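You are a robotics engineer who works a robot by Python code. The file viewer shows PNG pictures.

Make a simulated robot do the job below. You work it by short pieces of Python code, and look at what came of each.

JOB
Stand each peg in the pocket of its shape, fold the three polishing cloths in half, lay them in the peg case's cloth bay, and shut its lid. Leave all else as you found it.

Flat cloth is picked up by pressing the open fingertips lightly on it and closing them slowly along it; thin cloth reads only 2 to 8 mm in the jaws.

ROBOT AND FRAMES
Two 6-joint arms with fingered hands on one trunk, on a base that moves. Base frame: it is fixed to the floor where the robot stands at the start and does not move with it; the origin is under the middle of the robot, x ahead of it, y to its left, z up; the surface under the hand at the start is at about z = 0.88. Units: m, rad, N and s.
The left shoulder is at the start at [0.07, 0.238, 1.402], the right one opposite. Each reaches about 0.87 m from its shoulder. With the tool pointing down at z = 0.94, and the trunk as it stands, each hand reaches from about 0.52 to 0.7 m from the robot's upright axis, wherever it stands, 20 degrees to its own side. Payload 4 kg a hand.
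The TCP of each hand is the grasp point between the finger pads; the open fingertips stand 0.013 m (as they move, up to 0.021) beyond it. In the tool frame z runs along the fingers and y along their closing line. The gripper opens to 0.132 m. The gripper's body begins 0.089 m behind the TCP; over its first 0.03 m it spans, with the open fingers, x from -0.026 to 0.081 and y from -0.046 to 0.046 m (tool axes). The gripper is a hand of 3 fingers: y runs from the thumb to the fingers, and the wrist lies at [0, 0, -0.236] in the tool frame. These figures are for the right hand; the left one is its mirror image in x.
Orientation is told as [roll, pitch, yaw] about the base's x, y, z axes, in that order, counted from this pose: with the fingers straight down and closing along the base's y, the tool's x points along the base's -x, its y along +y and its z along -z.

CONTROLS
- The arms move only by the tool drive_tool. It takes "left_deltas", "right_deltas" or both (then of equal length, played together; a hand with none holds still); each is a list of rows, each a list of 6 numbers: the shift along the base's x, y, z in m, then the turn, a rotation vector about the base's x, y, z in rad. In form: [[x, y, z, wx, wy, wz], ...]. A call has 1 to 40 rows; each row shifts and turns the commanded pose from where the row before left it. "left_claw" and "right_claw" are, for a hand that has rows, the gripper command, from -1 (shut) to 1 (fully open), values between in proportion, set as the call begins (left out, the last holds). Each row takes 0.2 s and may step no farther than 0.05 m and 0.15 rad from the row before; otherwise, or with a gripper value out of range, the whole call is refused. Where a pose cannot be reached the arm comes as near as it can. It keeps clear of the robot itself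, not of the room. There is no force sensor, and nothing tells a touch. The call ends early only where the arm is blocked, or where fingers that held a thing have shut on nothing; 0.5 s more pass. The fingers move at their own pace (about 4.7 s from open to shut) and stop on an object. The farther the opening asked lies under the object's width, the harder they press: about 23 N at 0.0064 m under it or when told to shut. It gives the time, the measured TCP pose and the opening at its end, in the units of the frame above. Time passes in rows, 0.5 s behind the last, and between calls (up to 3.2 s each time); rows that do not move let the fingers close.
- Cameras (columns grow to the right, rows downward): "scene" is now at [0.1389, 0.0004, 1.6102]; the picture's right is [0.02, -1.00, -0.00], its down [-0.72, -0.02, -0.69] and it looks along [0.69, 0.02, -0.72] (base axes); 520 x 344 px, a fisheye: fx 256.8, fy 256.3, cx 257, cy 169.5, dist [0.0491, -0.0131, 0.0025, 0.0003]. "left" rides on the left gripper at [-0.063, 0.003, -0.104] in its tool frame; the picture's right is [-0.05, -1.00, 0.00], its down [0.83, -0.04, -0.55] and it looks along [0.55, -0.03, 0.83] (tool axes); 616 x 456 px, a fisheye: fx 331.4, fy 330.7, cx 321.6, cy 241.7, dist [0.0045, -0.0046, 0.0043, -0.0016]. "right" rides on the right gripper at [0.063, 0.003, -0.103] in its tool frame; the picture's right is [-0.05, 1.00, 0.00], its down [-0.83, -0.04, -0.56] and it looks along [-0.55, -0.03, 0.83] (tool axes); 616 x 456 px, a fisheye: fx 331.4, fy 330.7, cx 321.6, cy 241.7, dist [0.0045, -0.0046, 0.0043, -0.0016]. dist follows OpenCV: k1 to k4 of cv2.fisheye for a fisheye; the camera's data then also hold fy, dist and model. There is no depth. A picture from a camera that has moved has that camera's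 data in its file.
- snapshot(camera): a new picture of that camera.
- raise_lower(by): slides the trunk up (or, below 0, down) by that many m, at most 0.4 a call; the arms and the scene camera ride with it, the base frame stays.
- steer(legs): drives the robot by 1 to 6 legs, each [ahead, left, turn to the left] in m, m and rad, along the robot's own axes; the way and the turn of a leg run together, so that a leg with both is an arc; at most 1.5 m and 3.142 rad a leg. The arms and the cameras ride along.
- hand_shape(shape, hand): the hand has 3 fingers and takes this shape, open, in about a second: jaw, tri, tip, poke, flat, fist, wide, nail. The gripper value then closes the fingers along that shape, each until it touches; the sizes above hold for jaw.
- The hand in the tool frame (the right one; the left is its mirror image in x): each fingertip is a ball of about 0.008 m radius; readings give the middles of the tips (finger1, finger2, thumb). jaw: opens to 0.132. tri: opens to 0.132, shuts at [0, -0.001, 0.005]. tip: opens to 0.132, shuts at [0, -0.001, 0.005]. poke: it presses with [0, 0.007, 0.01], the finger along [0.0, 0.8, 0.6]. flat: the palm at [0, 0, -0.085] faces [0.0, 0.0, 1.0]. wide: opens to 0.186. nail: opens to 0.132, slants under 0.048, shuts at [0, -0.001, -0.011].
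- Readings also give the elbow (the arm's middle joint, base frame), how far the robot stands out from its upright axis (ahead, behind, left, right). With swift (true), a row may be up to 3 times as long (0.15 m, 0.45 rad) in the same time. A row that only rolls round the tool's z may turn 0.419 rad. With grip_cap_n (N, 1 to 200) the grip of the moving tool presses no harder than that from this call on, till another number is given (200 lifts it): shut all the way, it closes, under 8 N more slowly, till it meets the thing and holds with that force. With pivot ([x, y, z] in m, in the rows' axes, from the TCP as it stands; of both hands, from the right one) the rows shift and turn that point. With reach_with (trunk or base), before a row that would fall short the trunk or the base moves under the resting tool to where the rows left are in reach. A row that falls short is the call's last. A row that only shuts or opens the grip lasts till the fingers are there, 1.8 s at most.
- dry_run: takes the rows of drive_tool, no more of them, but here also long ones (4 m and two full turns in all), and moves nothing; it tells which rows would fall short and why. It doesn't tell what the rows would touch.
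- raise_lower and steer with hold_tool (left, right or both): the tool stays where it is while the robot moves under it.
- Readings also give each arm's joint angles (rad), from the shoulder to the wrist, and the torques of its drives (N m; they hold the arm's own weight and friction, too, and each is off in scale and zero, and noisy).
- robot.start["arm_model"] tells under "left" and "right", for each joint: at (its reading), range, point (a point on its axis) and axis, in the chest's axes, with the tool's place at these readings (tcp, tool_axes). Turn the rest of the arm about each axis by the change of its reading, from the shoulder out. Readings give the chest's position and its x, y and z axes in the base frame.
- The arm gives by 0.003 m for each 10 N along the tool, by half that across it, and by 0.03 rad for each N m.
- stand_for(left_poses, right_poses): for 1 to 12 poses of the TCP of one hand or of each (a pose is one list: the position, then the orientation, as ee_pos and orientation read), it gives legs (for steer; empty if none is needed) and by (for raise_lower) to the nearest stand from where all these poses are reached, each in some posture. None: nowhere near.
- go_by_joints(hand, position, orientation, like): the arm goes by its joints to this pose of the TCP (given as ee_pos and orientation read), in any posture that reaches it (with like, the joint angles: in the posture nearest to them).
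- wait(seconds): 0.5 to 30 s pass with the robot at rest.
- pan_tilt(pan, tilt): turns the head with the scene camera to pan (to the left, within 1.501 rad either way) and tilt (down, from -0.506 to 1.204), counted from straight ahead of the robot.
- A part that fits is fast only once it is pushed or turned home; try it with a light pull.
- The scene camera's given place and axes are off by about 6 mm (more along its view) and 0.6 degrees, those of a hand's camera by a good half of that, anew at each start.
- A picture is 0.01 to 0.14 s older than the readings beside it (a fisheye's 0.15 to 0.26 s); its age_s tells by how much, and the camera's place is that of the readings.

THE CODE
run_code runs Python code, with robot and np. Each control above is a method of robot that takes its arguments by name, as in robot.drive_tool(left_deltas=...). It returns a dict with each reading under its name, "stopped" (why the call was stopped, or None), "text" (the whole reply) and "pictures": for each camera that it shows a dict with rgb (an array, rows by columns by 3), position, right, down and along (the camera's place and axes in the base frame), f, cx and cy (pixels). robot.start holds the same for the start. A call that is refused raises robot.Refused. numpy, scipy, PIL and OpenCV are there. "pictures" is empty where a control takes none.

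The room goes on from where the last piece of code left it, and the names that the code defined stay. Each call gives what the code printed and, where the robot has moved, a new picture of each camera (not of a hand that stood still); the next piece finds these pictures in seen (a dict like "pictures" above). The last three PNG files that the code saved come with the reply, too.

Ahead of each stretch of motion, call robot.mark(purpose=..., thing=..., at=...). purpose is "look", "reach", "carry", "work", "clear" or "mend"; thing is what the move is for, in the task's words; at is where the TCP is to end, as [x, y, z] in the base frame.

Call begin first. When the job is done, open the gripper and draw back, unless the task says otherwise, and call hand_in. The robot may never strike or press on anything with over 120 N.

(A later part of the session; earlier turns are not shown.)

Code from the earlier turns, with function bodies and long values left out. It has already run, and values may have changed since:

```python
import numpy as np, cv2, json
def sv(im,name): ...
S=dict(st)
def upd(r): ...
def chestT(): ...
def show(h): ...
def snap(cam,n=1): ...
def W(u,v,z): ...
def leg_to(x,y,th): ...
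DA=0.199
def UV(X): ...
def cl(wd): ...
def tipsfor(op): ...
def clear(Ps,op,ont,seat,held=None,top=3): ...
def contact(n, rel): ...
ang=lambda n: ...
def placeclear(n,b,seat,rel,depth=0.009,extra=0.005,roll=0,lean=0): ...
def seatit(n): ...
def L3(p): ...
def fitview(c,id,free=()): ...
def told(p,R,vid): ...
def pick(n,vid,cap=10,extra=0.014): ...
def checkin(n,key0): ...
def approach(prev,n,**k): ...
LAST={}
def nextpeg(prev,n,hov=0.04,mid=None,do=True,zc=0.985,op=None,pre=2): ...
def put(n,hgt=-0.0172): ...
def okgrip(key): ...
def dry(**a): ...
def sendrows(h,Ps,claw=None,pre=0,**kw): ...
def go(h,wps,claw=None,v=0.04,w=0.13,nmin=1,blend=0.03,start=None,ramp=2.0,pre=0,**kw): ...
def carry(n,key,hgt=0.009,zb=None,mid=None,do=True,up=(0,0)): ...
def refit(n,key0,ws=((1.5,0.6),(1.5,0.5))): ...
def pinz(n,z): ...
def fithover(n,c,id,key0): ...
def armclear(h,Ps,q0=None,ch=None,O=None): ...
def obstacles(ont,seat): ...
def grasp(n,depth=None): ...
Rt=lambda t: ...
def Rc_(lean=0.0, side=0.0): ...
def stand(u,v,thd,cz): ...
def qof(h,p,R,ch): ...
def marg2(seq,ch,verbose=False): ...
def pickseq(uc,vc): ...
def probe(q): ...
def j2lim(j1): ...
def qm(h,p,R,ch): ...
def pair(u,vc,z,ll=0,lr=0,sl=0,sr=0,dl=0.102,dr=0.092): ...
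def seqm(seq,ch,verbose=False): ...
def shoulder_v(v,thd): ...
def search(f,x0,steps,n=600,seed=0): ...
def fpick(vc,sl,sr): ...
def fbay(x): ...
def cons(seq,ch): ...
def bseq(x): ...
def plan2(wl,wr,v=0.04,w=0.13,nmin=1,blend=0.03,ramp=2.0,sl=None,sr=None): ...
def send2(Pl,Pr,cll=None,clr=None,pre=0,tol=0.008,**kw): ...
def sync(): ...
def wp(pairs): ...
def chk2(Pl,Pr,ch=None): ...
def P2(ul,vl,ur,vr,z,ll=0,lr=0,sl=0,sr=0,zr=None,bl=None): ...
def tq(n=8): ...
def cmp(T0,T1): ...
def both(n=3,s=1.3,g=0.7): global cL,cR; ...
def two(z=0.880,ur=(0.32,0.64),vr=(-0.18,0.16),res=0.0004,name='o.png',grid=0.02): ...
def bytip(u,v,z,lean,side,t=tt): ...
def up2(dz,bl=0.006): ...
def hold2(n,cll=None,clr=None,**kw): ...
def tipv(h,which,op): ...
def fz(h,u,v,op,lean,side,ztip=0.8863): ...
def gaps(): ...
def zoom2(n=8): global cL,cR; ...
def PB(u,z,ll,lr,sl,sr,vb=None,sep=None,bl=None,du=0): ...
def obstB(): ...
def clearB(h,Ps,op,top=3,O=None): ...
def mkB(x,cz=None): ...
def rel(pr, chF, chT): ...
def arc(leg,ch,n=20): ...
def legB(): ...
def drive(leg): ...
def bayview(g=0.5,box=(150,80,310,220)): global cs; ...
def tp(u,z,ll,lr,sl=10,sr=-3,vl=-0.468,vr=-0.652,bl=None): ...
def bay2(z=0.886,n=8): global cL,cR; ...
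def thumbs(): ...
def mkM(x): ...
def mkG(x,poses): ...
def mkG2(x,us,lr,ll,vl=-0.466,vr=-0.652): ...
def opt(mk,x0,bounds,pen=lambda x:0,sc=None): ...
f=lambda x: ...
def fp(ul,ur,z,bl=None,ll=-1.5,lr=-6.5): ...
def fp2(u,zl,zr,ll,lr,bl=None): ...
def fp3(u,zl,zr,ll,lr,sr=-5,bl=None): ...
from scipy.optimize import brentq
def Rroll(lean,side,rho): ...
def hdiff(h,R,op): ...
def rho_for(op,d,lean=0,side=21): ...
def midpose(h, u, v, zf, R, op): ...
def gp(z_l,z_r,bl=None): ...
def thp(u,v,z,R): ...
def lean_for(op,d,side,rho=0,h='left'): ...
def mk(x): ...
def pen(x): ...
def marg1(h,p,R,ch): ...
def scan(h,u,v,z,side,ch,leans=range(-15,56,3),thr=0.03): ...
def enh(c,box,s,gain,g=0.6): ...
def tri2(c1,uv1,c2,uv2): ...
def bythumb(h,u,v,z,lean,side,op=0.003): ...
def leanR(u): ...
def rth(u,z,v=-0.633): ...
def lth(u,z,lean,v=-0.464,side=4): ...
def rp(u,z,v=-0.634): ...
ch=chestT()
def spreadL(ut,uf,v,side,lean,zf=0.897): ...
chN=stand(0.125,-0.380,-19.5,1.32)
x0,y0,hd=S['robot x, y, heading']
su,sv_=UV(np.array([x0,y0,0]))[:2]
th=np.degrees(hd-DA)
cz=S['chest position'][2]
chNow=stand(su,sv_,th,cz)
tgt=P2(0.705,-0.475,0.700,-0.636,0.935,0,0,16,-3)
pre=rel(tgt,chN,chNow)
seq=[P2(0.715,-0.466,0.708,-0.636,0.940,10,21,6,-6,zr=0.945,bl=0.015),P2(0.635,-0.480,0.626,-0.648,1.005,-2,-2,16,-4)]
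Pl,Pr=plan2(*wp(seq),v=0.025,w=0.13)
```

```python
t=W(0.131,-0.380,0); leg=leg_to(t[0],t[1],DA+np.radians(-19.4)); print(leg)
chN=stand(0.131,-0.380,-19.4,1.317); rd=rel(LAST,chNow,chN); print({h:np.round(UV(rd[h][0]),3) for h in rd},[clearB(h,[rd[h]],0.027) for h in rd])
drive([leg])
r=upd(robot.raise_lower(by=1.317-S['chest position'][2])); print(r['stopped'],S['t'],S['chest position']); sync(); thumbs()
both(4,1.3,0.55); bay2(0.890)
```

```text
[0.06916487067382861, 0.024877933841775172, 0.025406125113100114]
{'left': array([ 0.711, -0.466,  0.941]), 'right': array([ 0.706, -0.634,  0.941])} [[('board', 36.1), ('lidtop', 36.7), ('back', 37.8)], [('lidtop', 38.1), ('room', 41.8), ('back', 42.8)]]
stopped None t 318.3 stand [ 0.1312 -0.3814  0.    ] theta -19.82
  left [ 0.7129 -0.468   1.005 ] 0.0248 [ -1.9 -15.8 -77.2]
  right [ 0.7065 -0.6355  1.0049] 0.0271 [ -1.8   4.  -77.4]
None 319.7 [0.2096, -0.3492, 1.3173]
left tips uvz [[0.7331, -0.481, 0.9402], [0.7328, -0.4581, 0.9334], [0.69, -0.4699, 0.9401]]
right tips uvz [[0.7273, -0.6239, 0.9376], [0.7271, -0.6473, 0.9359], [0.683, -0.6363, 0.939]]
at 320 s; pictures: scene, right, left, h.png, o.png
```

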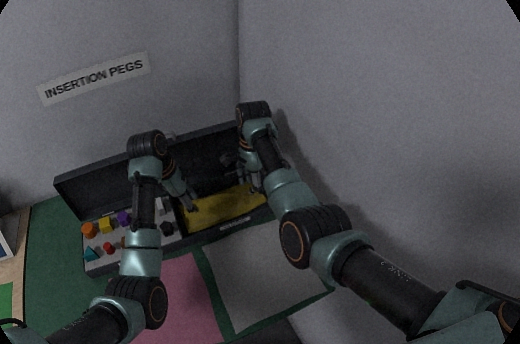

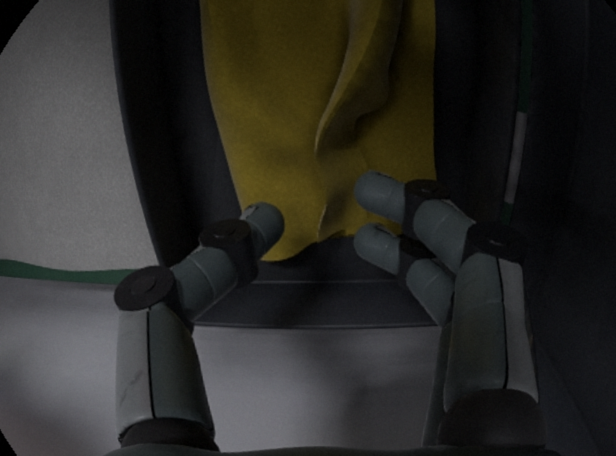

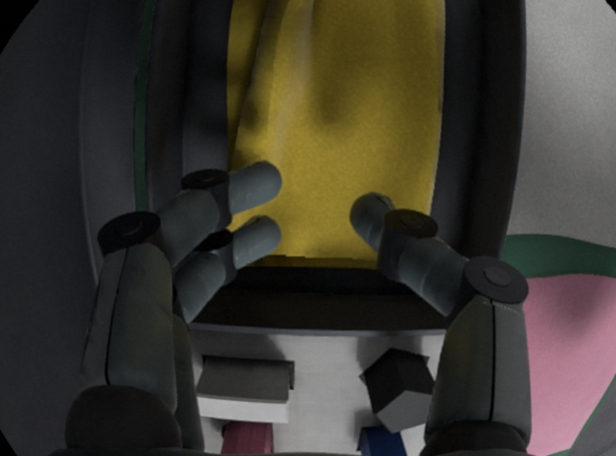

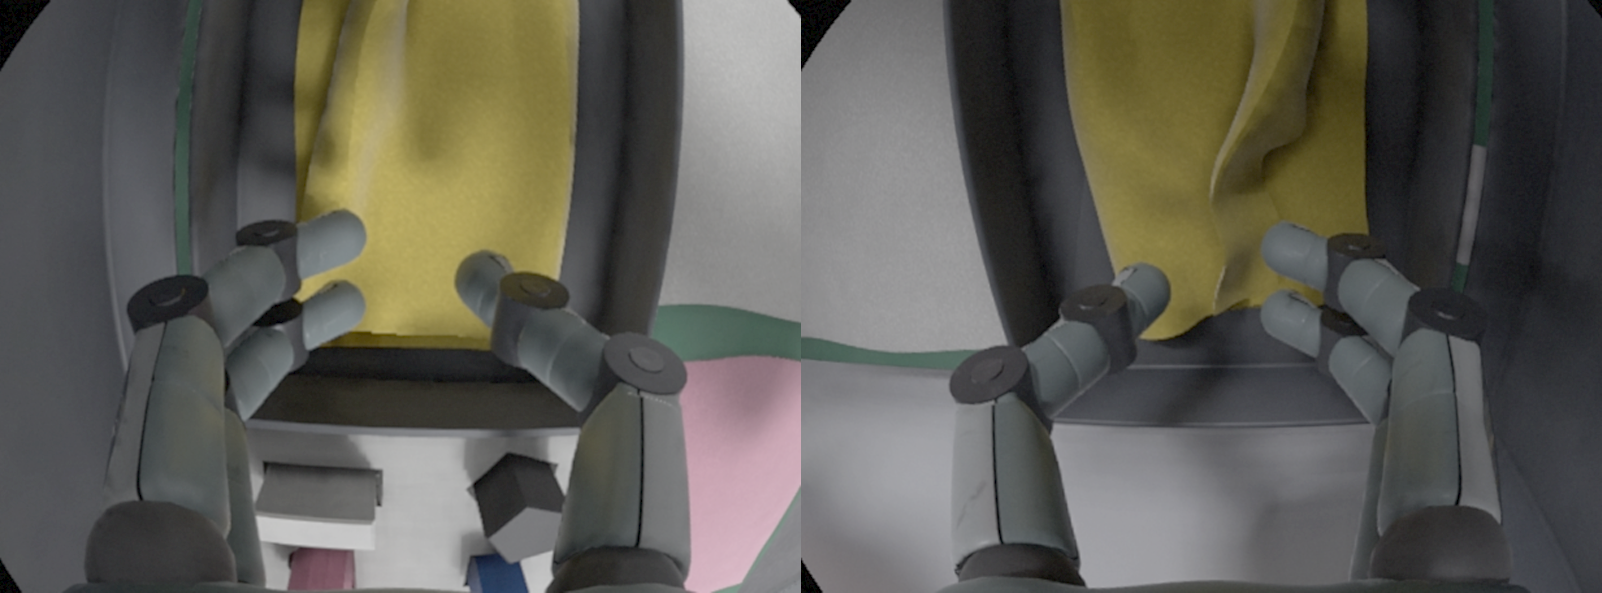

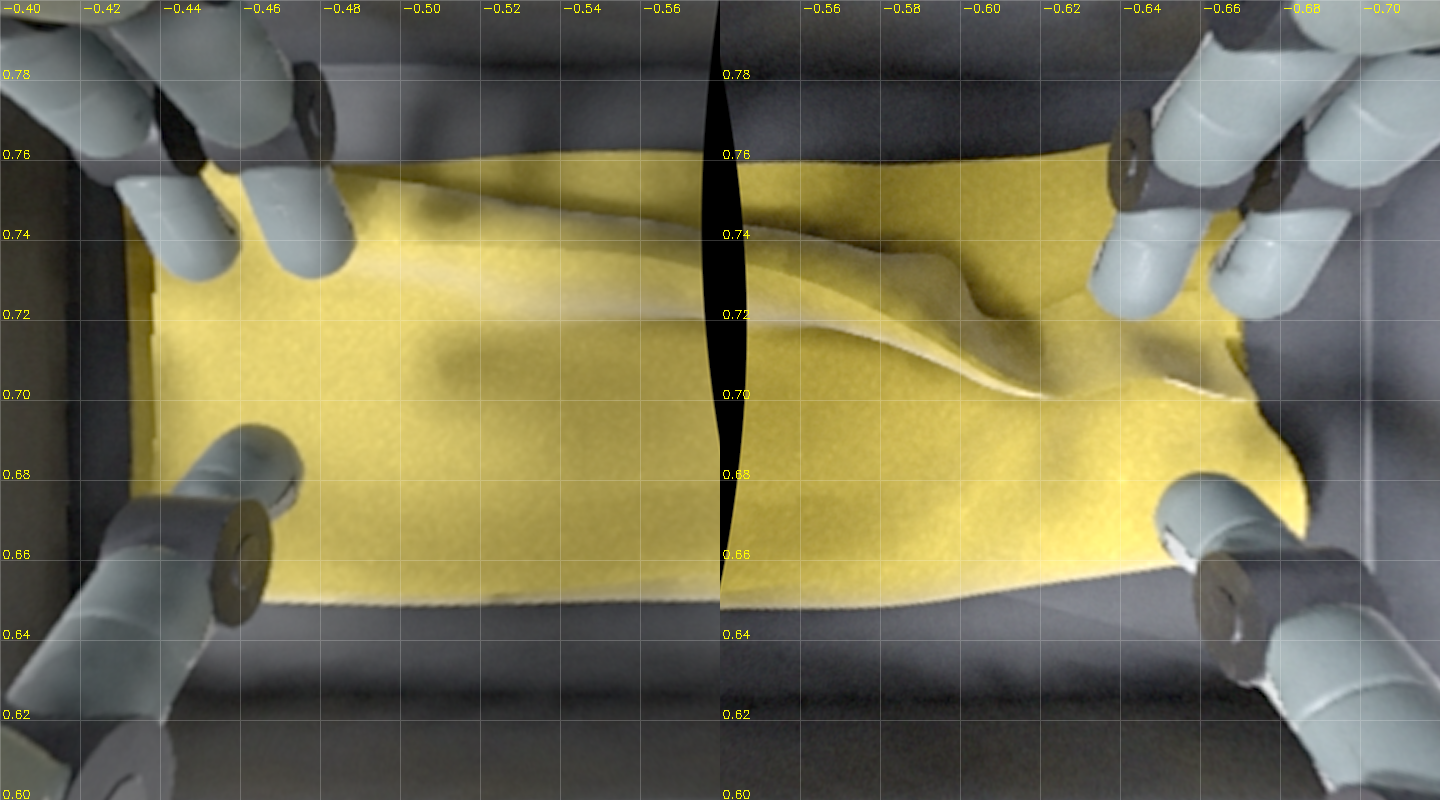

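```python
ch=chestT()
def spR(ut,uf,v,side,d,zf):
    op=uf-ut-0.017; l=brentq(lambda l:hdiff('right',Rc_(l,side),op)-d,-10,15); R=Rc_(l,side)
    p=W(uf,0,zf)-R@tipv('right','outer',op); p=W(UV(p)[0],v,p[2]); return (p,R),l,op
for side in(-2,-4):
  for ut,uf in((0.679,0.7215),(0.679,0.757),(0.683,0.7215),(0.683,0.757)):
    for d in(-0.0005,0.0005):
        P,l,op=spR(ut,uf,-0.640,side,d,0.897); print(side,ut,uf,d,'lean %.1f'%l,round(op,3),np.round(cons([{'left':LAST['left'],'right':P}],ch)[3:],3),clearB('right',[P],op,2))
```

```text
-2 0.679 0.7215 -0.0005 lean 3.0 0.025 [-0.026  0.17   0.149] [('floor', 7.3), ('front', 25.0)]
-2 0.679 0.7215 0.0005 lean 1.6 0.025 [-0.016  0.168  0.128] [('floor', 7.6), ('front', 26.7)]
-2 0.679 0.757 -0.0005 lean 1.6 0.061 [0.017 0.209 0.059] [('floor', 7.3), ('back', 9.6)]
-2 0.679 0.757 0.0005 lean 0.9 0.061 [0.022 0.21  0.048] [('floor', 7.6), ('back', 9.2)]
-2 0.683 0.7215 -0.0005 lean 3.3 0.021 [-0.025  0.174  0.146] [('floor', 7.3), ('front', 27.1)]
-2 0.683 0.7215 0.0005 lean 1.8 0.021 [-0.014  0.172  0.123] [('floor', 7.6), ('front', 28.9)]
-2 0.683 0.757 -0.0005 lean 1.7 0.057 [0.02  0.214 0.053] [('floor', 7.3), ('back', 8.6)]
-2 0.683 0.757 0.0005 lean 0.9 0.057 [0.026 0.216 0.041] [('floor', 7.6), ('back', 8.2)]
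-4 0.679 0.7215 -0.0005 lean 3.6 0.025 [-0.013  0.169  0.156] [('floor', 7.3), ('front', 24.4)]
-4 0.679 0.7215 0.0005 lean 2.2 0.025 [-0.004  0.166  0.135] [('floor', 7.6), ('front', 26.1)]
-4 0.679 0.757 -0.0005 lean 1.9 0.061 [0.03  0.207 0.063] [('floor', 7.3), ('back', 9.7)]
-4 0.679 0.757 0.0005 lean 1.2 0.061 [0.035 0.208 0.051] [('floor', 7.6), ('back', 9.4)]
-4 0.683 0.7215 -0.0005 lean 3.9 0.021 [-0.012  0.173  0.154] [('floor', 7.3), ('front', 26.4)]
-4 0.683 0.7215 0.0005 lean 2.4 0.021 [-0.002  0.17   0.131] [('floor', 7.6), ('front', 28.3)]
-4 0.683 0.757 -0.0005 lean 2.0 0.057 [0.033 0.212 0.057] [('floor', 7.3), ('back', 8.8)]
-4 0.683 0.757 0.0005 lean 1.3 0.057 [0.038 0.214 0.045] [('floor', 7.6), ('back', 8.4)]
at 320 s; pictures: none, as the robot has not moved
```

```python
P,l,op=spR(0.684,0.7225,-0.640,-5.8,0.0006,0.8966); print(l,op)
P0=(P[0]+[0,0,0.014]+(W(0.004,0,0)),Rc_(l-1,-5.8))
Pl,Pr=plan2([LAST['left']+(0.004,),LAST['left']],[P0+(0.004,),P],v=0.008,w=0.08); chk2(Pl,Pr); print(clearB('right',Pr,0.024))
send2(Pl,Pr,cl(0.026),cl(op),grip_cap_n=8); thumbs(); gaps(); cR=snap('right',16); sv(enh(cR,(200,0,460,350),4,2.6),'z.png'); bay2(0.890)
```

```text
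2.849921668580659 0.021499999999999977
left rows 7 ok True margin 0.09 j7 0.49..0.49 maxstep 0.00 end [ 0.55 -0.16  0.    1.46  0.13 -1.92  0.49]
   j2 margin 0.078  j6 min -1.92  j4 min 1.46
right rows 7 ok True margin 0.08 j7 -0.14..-0.13 maxstep 0.02 end [ 0.8  -0.3   0.    0.88 -0.1  -1.66 -0.14]
   j2 margin 0.012  j6 min -1.77  j4 min 0.79
[('floor', 7.2), ('room', 28.2), ('front', 28.2)]
rows 7 stopped None t 321.6
  left uvz [ 0.7122 -0.4678  0.9416] err mm [ 0.   0.5 -1.2] rot [0. 0. 0.] open 0.0248 q [ 0.54 -0.16  0.    1.48  0.13 -1.92  0.49]
  right uvz [ 0.7048 -0.6395  0.9038] err mm [1.3 0.5 1.6] rot [-0.1  -0.15  0.09] open 0.0208 q [ 0.79 -0.3   0.    0.9  -0.11 -1.68 -0.14]
left tips uvz [[0.7331, -0.4805, 0.939], [0.7328, -0.4576, 0.9322], [0.69, -0.4693, 0.9389]]
right tips uvz [[0.7241, -0.6267, 0.9], [0.7226, -0.6518, 0.9006], [0.685, -0.6387, 0.8988]]
left gaps mm [28.5 28.9] open 0.0248
right gaps mm [25.  23.9] open 0.0208
at 322 s; pictures: scene, right, z.png, o.png
```

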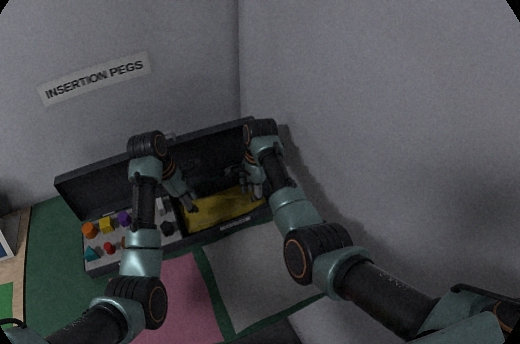

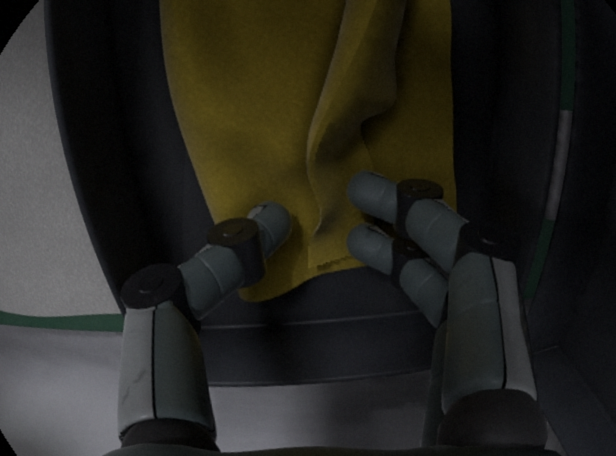

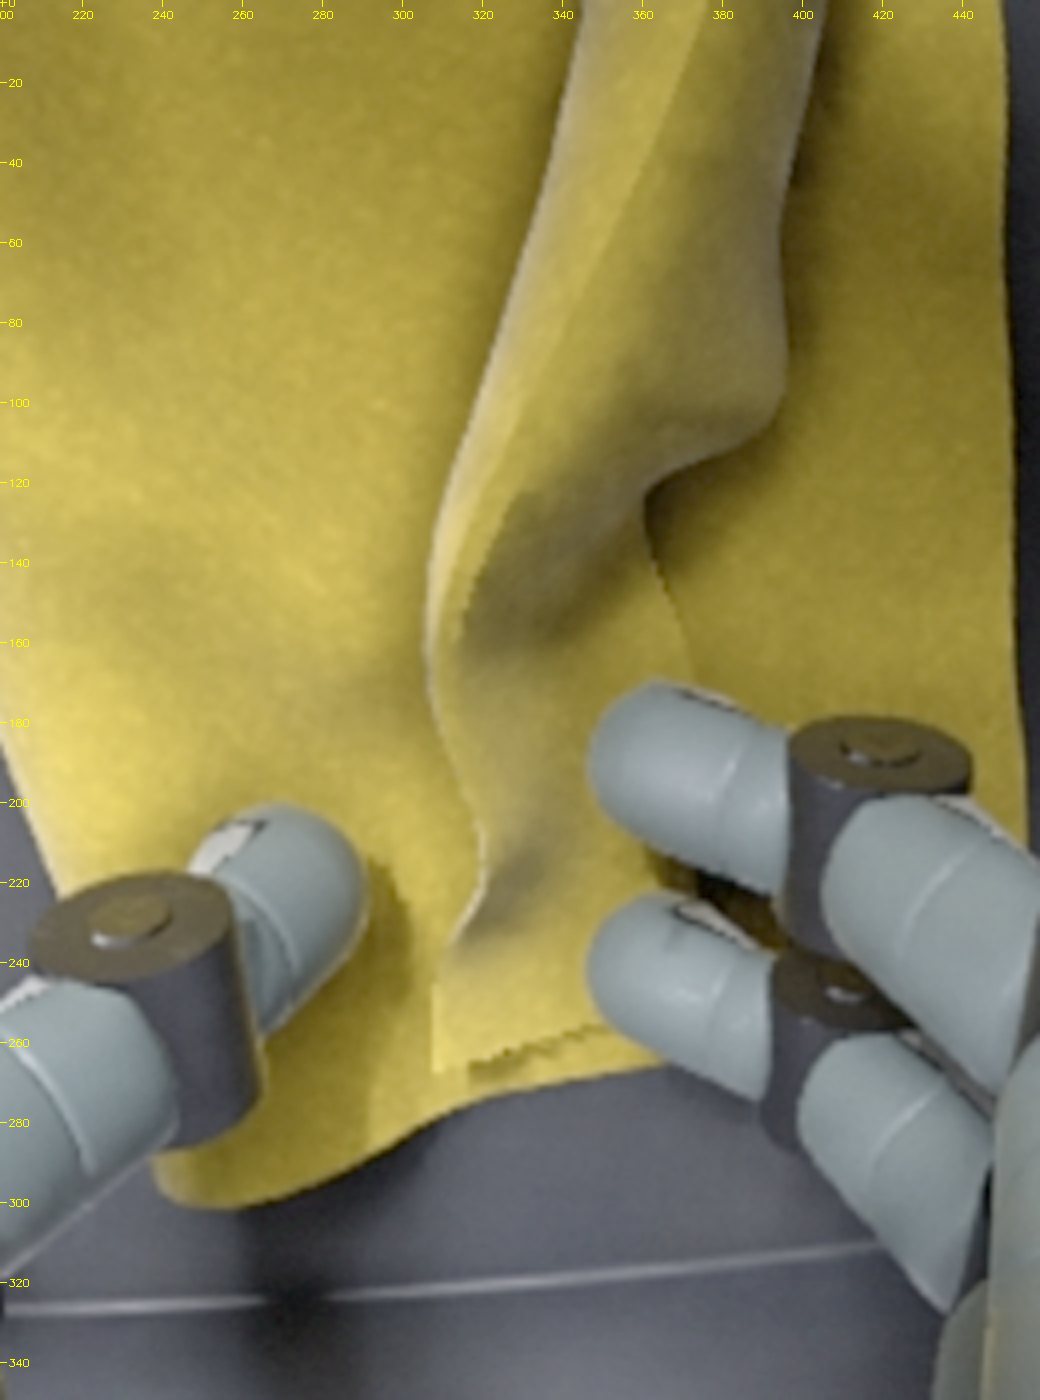

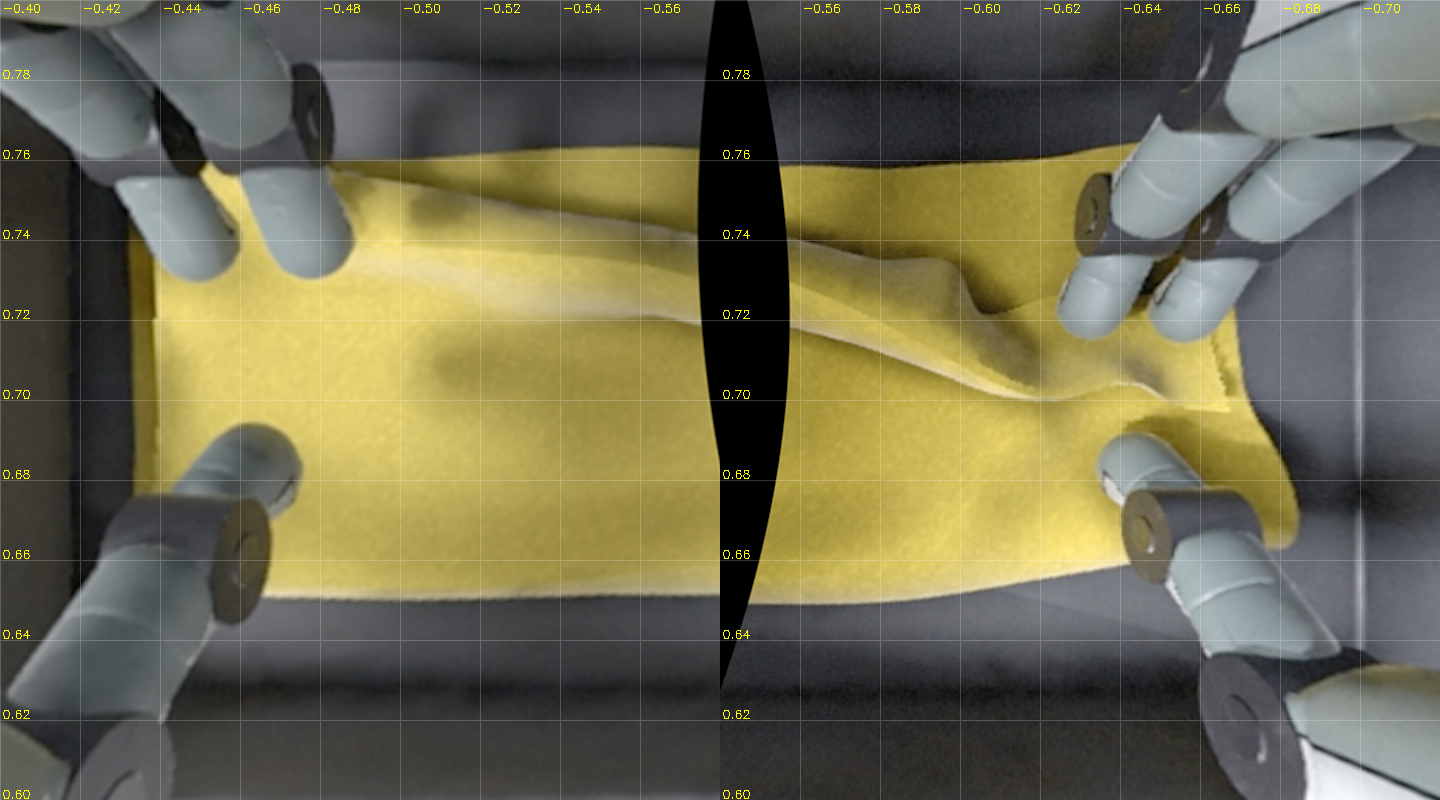

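```python
P,l,op=spR(0.684,0.7385,-0.640,-4.5,0.0002,0.8965); print(l,op)
Pl,Pr=plan2([LAST['left']],[P],nmin=3,ramp=0.5); chk2(Pl,Pr)
send2(Pl,Pr,cl(0.026),cl(op),grip_cap_n=12); thumbs(); gaps(); cR=snap('right',16); sv(enh(cR,(200,0,460,350),4,2.6),'z.png'); bay2(0.890)
```

```text
2.1481892212965357 0.03749999999999999
left rows 3 ok True margin 0.09 j7 0.49..0.49 maxstep 0.00 end [ 0.55 -0.16  0.    1.45  0.13 -1.92  0.49]
   j2 margin 0.079  j6 min -1.92  j4 min 1.45
right rows 3 ok True margin 0.10 j7 -0.14..-0.12 maxstep 0.04 end [ 0.86 -0.3   0.    0.78 -0.11 -1.63 -0.12]
   j2 margin 0.013  j6 min -1.66  j4 min 0.78
rows 3 stopped None t 322.9
  left uvz [ 0.712  -0.4677  0.9417] err mm [-0.2  0.6 -1.1] rot [0. 0. 0.] open 0.0248 q [ 0.54 -0.16  0.    1.48  0.13 -1.92  0.49]
  right uvz [ 0.7113 -0.6401  0.9024] err mm [-0.3 -0.1  0.7] rot [-0.06 -0.16 -0.02] open 0.037 q [ 0.84 -0.3   0.    0.82 -0.12 -1.64 -0.12]
left tips uvz [[0.7329, -0.4804, 0.9391], [0.7326, -0.4575, 0.9323], [0.6898, -0.4692, 0.939]]
right tips uvz [[0.7328, -0.6279, 0.9008], [0.7393, -0.6516, 0.8988], [0.6863, -0.6398, 0.8987]]
left gaps mm [28.5 28.9] open 0.0248
right gaps mm [32.  38.3] open 0.037
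at 323 s; pictures: scene, right, z.png, o.png
```

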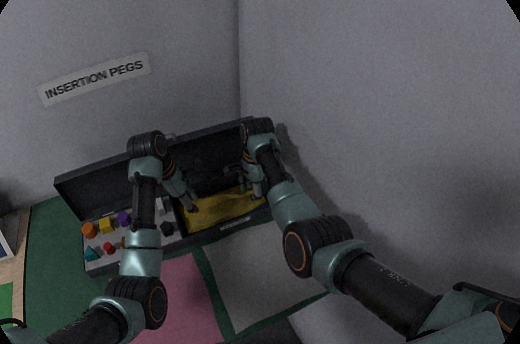

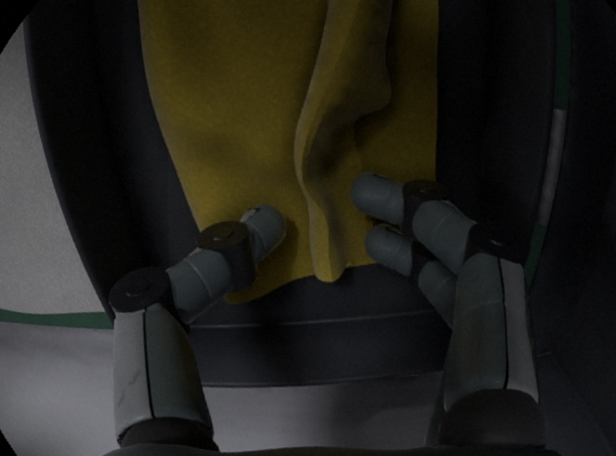

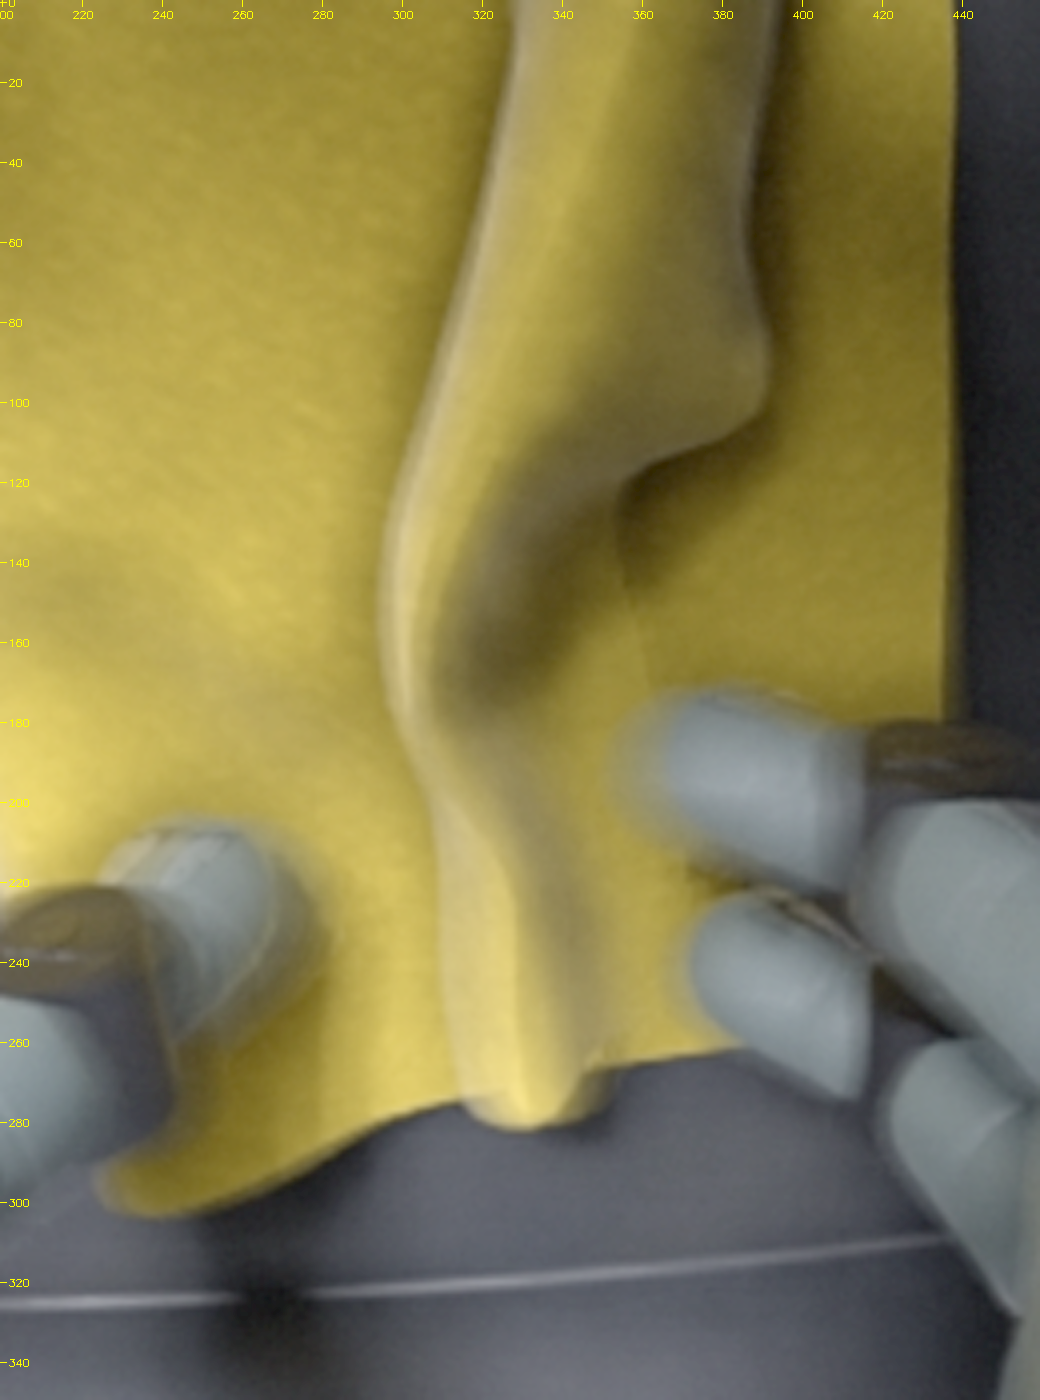

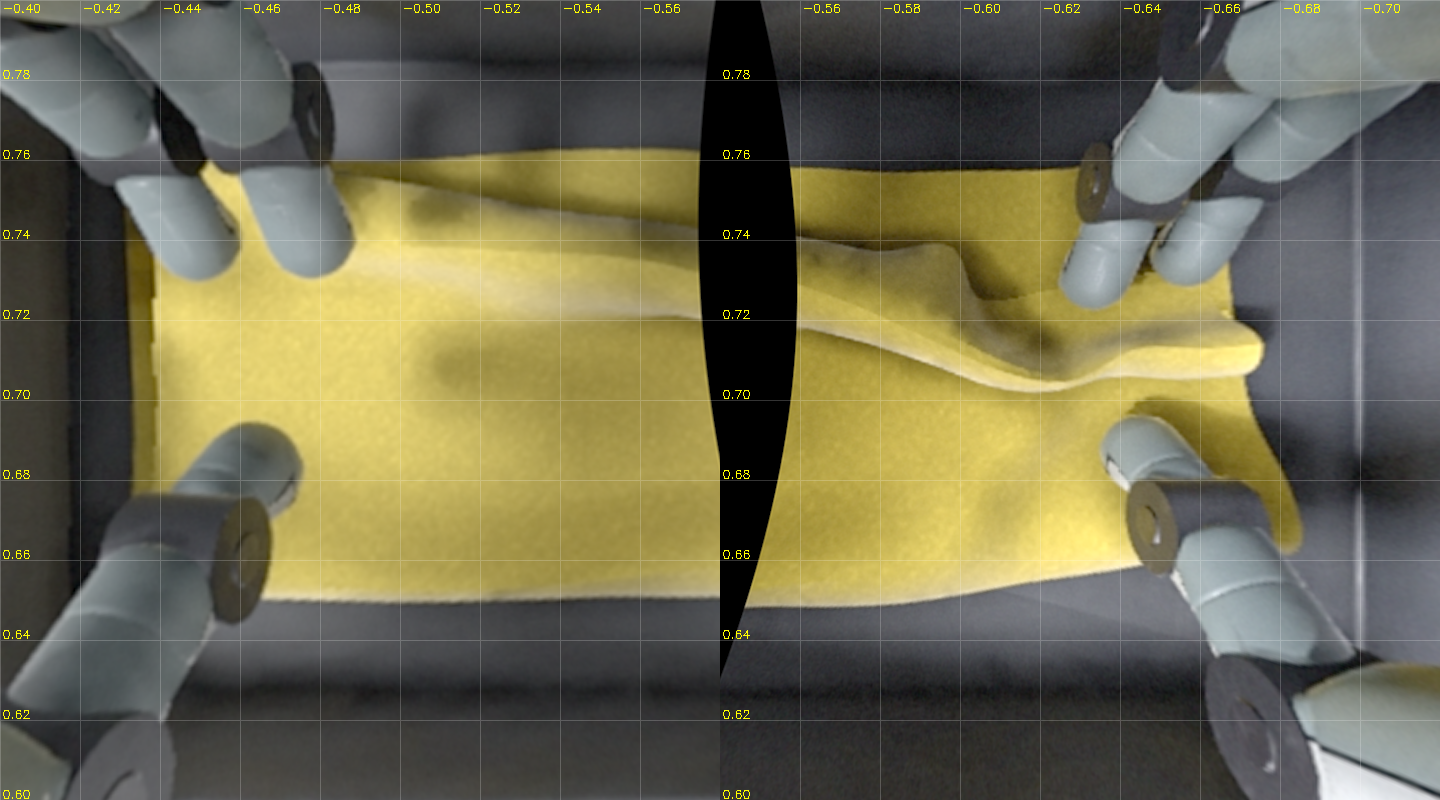

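```python
cR=snap('right',16); print(S['t'],cR['noise']); thumbs(); gaps(); show('right'); sv(enh(cR,(200,0,460,350),4,2.6),'z.png'); bay2(0.890); print(S['t'])
```

```text
322.9 2.0647776126861572
left tips uvz [[0.7329, -0.4804, 0.9391], [0.7326, -0.4575, 0.9323], [0.6898, -0.4692, 0.939]]
right tips uvz [[0.7328, -0.6279, 0.9008], [0.7393, -0.6516, 0.8988], [0.6863, -0.6398, 0.8987]]
left gaps mm [28.5 28.9] open 0.0248
right gaps mm [32.  38.3] open 0.037
right [ 0.8238 -0.4869  0.9024] rpy deg [  2.3   4.4 -78.6] open 0.037 q [ 0.84 -0.3   0.    0.82 -0.12 -1.64 -0.12] chest z 1.3173
322.9
at 323 s; pictures: z.png, o.png
```

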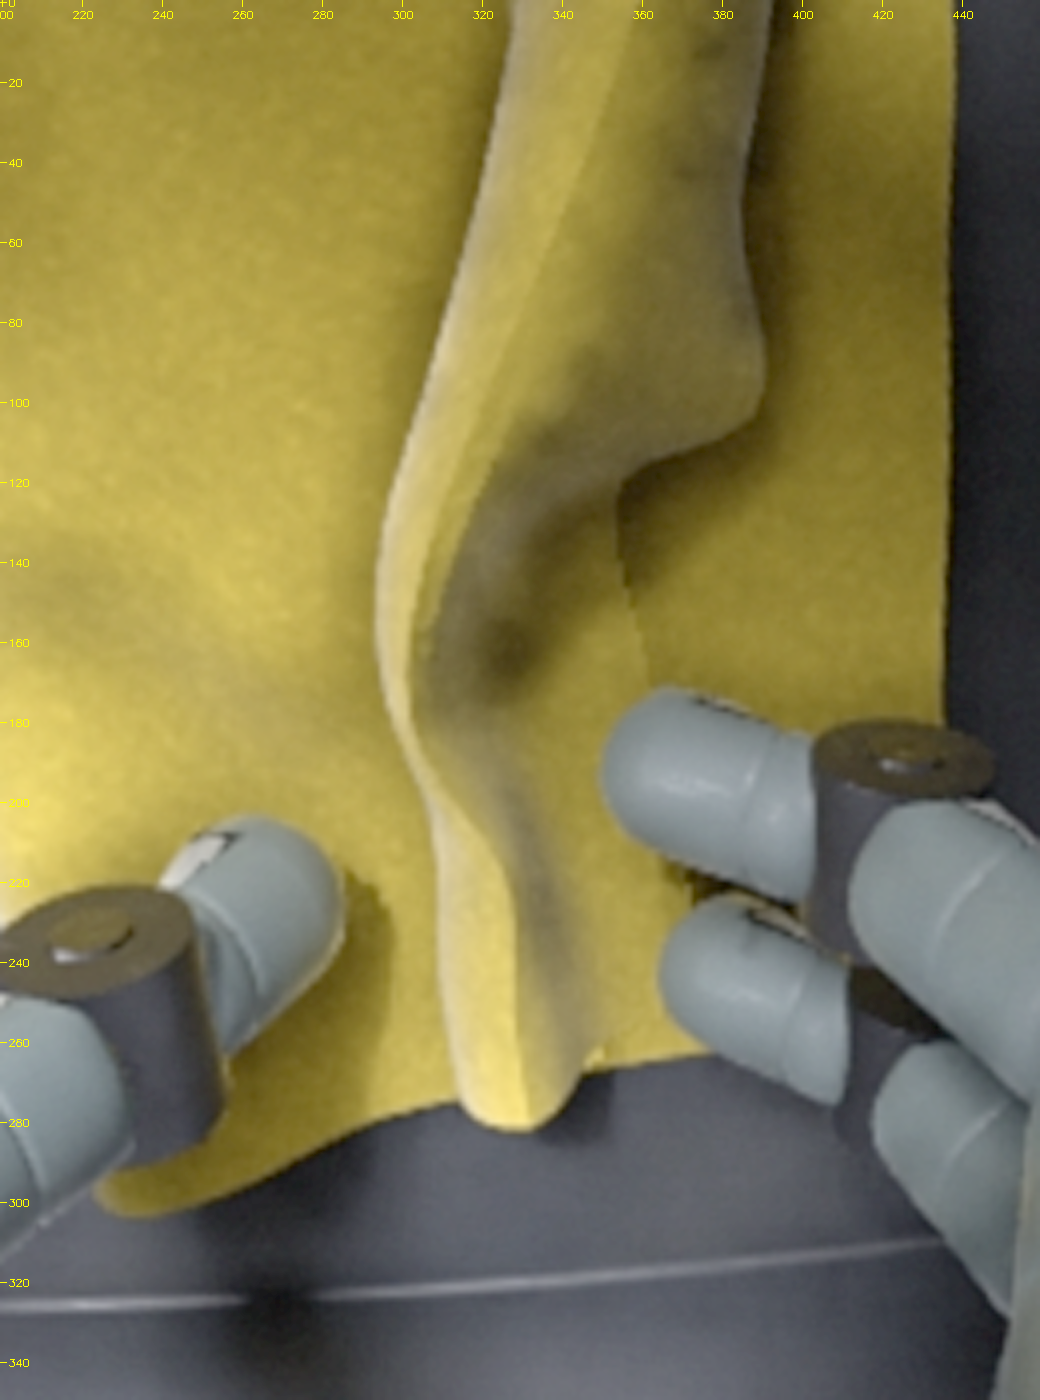

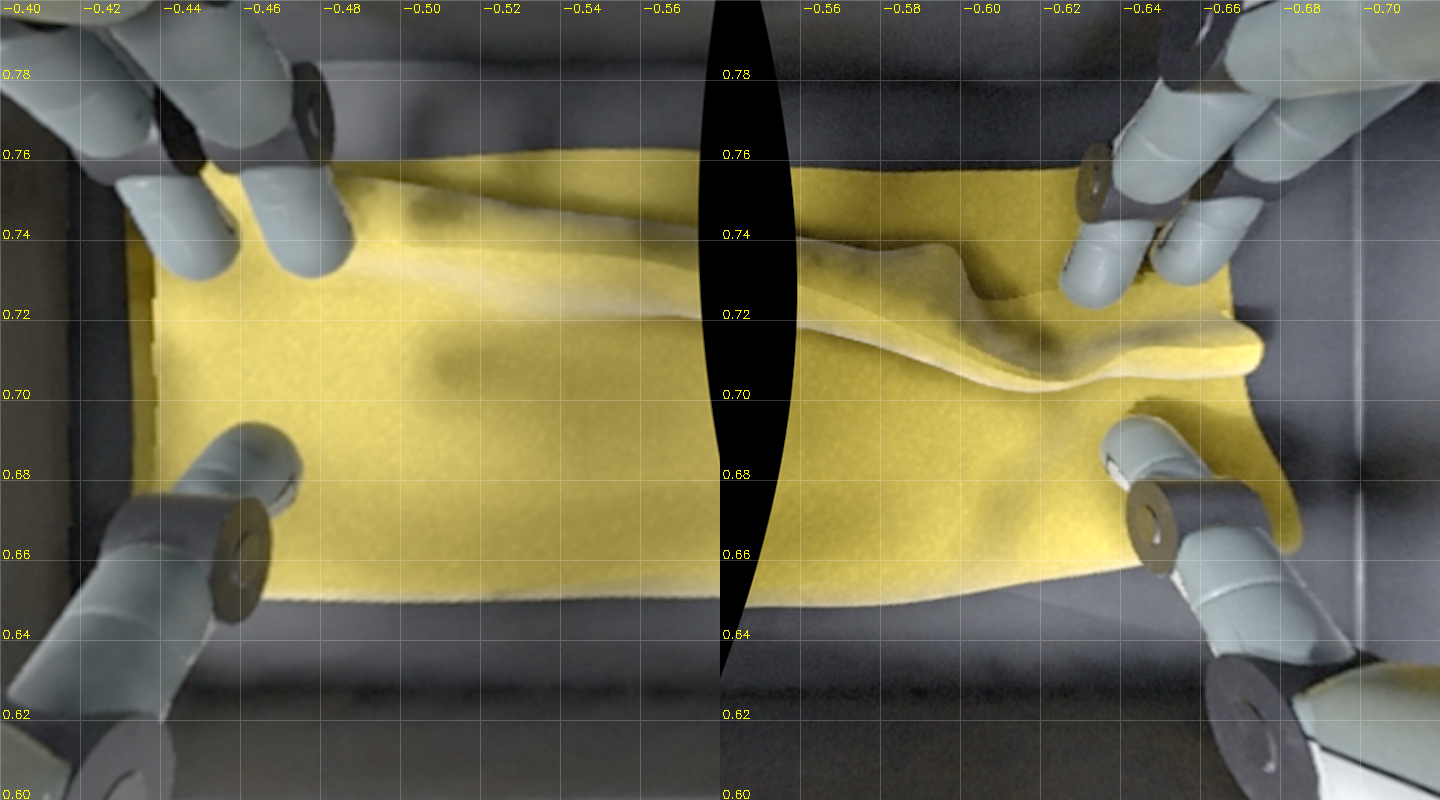

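```python
P=(W(0.7115,-0.642,0.9105),Rc_(1.0,-4))
Pl,Pr=plan2([LAST['left']],[P],nmin=3); chk2(Pl,Pr)
send2(Pl,Pr,cl(0.026),cl(0.034),grip_cap_n=8); cR=snap('right',6); thumbs(); gaps(); cR=snap('right',16); sv(enh(cR,(200,0,460,350),4,2.6),'z.png'); bay2(0.890)
```

```text
left rows 3 ok True margin 0.09 j7 0.49..0.49 maxstep 0.00 end [ 0.55 -0.16  0.    1.45  0.13 -1.92  0.49]
   j2 margin 0.079  j6 min -1.92  j4 min 1.45
right rows 3 ok True margin 0.10 j7 -0.12..-0.12 maxstep 0.01 end [ 0.89 -0.3   0.    0.75 -0.12 -1.65 -0.12]
   j2 margin 0.023  j6 min -1.65  j4 min 0.75
rows 3 stopped None t 324.9
  left uvz [ 0.7122 -0.4679  0.9417] err mm [-0.   0.4 -1.1] rot [0. 0. 0.] open 0.0248 q [ 0.54 -0.16  0.    1.48  0.13 -1.93  0.49]
  right uvz [ 0.7121 -0.6414  0.9094] err mm [ 0.6  0.6 -1.1] rot [ 0.12  0.05 -0.12] open 0.0343 q [ 0.87 -0.31  0.    0.78 -0.12 -1.66 -0.12]
left tips uvz [[0.7331, -0.4806, 0.9391], [0.7328, -0.4577, 0.9323], [0.69, -0.4694, 0.939]]
right tips uvz [[0.7374, -0.6287, 0.9055], [0.7372, -0.6536, 0.9033], [0.6862, -0.6407, 0.9055]]
left gaps mm [28.5 28.9] open 0.0248
right gaps mm [36.5 36.6] open 0.0343
at 325 s; pictures: scene, right, z.png, o.png
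```

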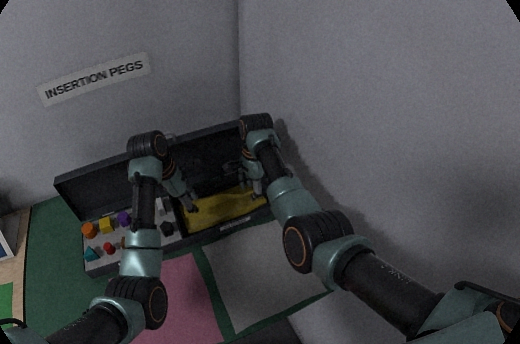

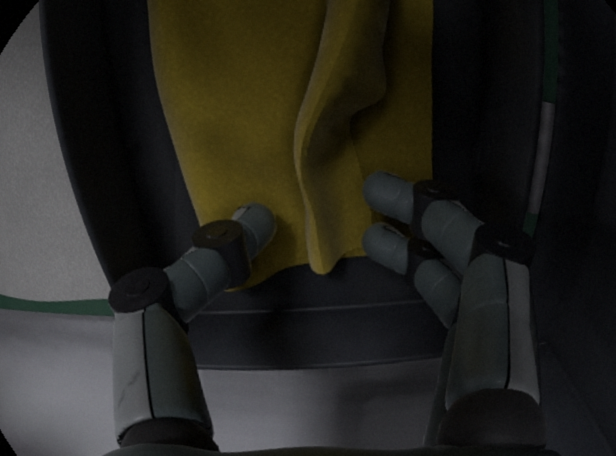

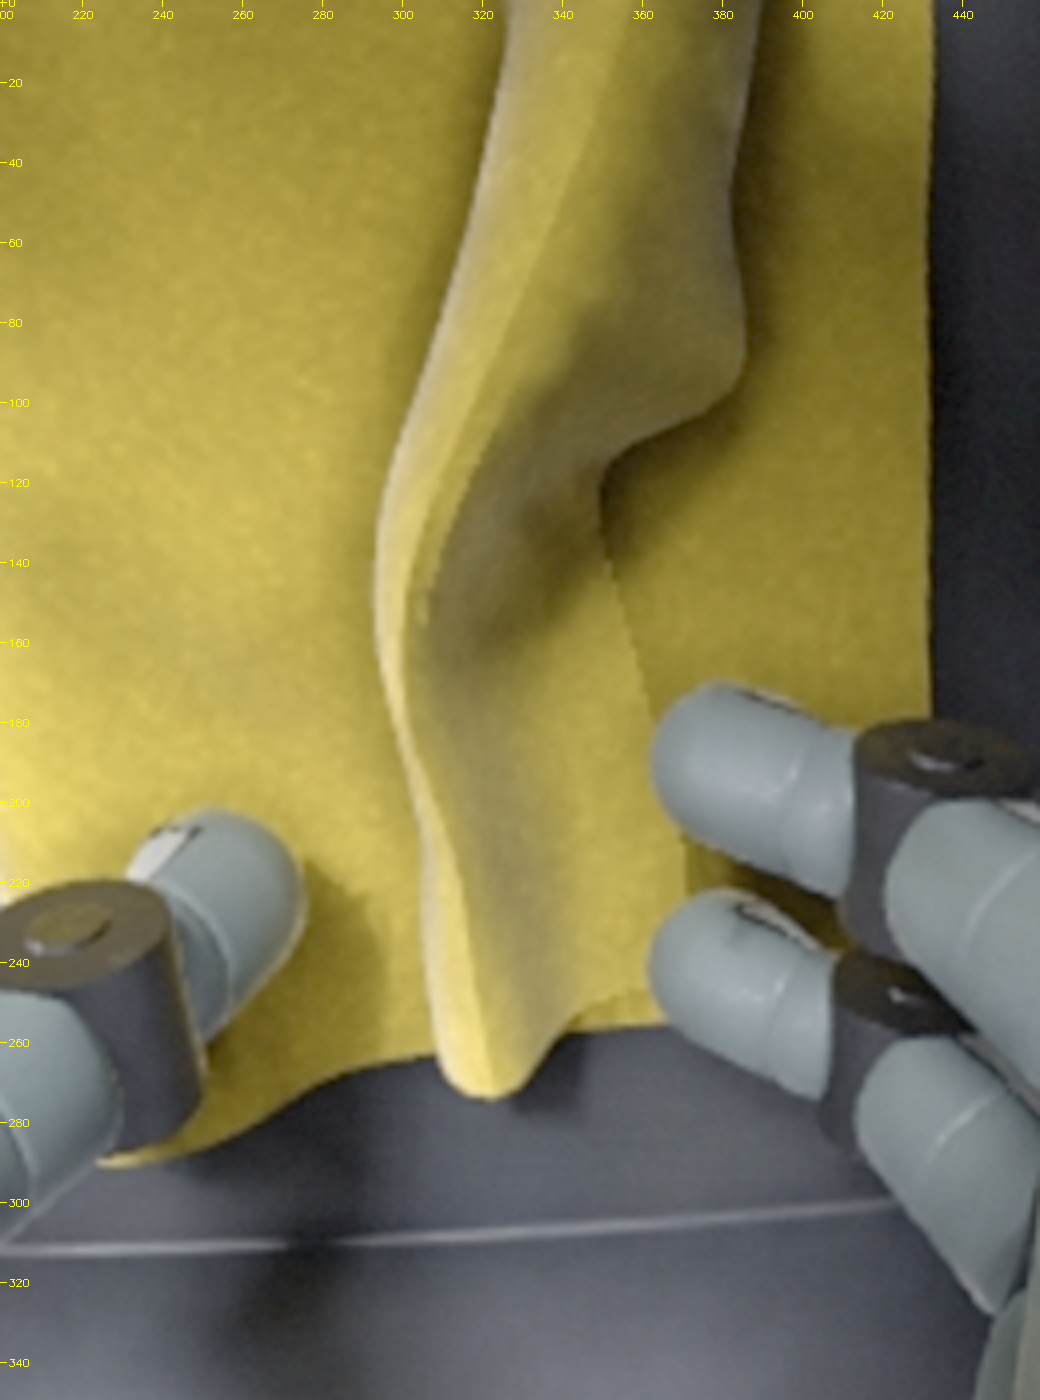

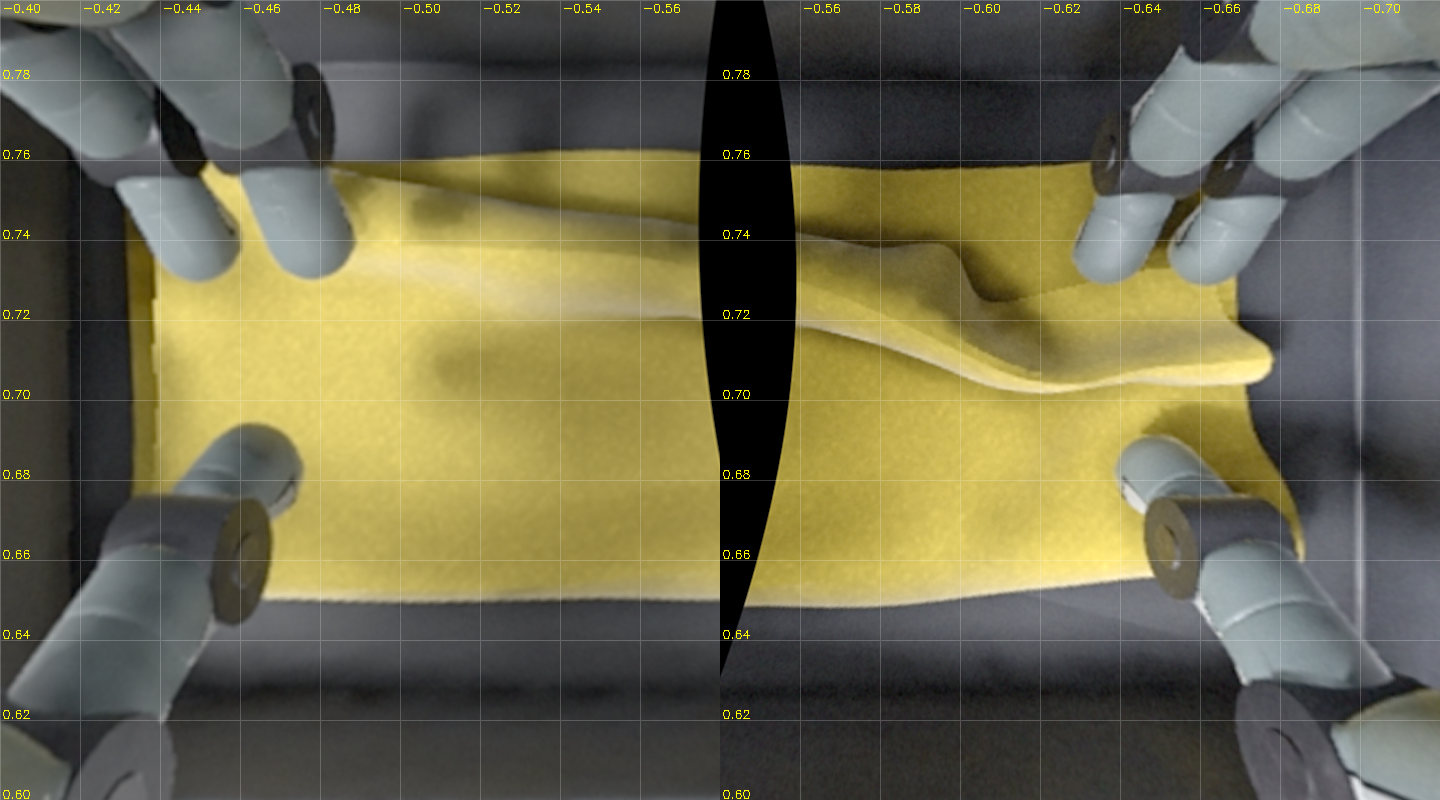

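```python
P=(W(0.7085,-0.630,0.9075),Rc_(0.3,-6))
Pl,Pr=plan2([LAST['left']],[P],nmin=3); chk2(Pl,Pr)
send2(Pl,Pr,cl(0.026),cl(0.018),grip_cap_n=8)
Pl,Pr=plan2([LAST['left']],[LAST['right']],nmin=7)
send2(Pl,Pr,cl(0.026),-1,grip_cap_n=5); cR=snap('right',6); thumbs(); gaps(); cR=snap('right',16); sv(enh(cR,(200,0,460,350),4,2.6),'z.png'); bay2(0.890)
```

```text
left rows 3 ok True margin 0.09 j7 0.49..0.49 maxstep 0.00 end [ 0.55 -0.16  0.    1.46  0.13 -1.92  0.49]
   j2 margin 0.078  j6 min -1.92  j4 min 1.46
right rows 3 ok True margin 0.09 j7 -0.12..-0.11 maxstep 0.02 end [ 0.88 -0.31  0.    0.75 -0.09 -1.66 -0.11]
   j2 margin 0.019  j6 min -1.66  j4 min 0.75
rows 3 stopped None t 325.9
  left uvz [ 0.7122 -0.4679  0.9417] err mm [-0.   0.4 -1.1] rot [0. 0. 0.] open 0.0248 q [ 0.54 -0.16  0.    1.48  0.13 -1.93  0.49]
  right uvz [ 0.7093 -0.6304  0.9067] err mm [ 0.8 -0.4 -0.8] rot [-0.21 -0.03 -0.18] open 0.0198 q [ 0.87 -0.31  0.    0.78 -0.1  -1.67 -0.11]
rows 7 stopped None t 328.6
  left uvz [ 0.7122 -0.4679  0.9417] err mm [-0.   0.4 -1.1] rot [0. 0. 0.] open 0.0248 q [ 0.54 -0.16  0.    1.48  0.13 -1.93  0.49]
  right uvz [ 0.7094 -0.6304  0.907 ] err mm [ 0.9 -0.4 -0.5] rot [-0.21 -0.03 -0.18] open 0.0 q [ 0.87 -0.31  0.    0.78 -0.1  -1.67 -0.11]
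left tips uvz [[0.7331, -0.4806, 0.9391], [0.7328, -0.4577, 0.9323], [0.69, -0.4694, 0.939]]
right tips uvz [[0.7157, -0.6176, 0.9022], [0.7165, -0.6418, 0.9004], [0.7018, -0.6299, 0.9007]]
left gaps mm [28.5 28.9] open 0.0248
right gaps mm [2.6 2.9] open 0.0
at 329 s; pictures: scene, right, z.png, o.png
```

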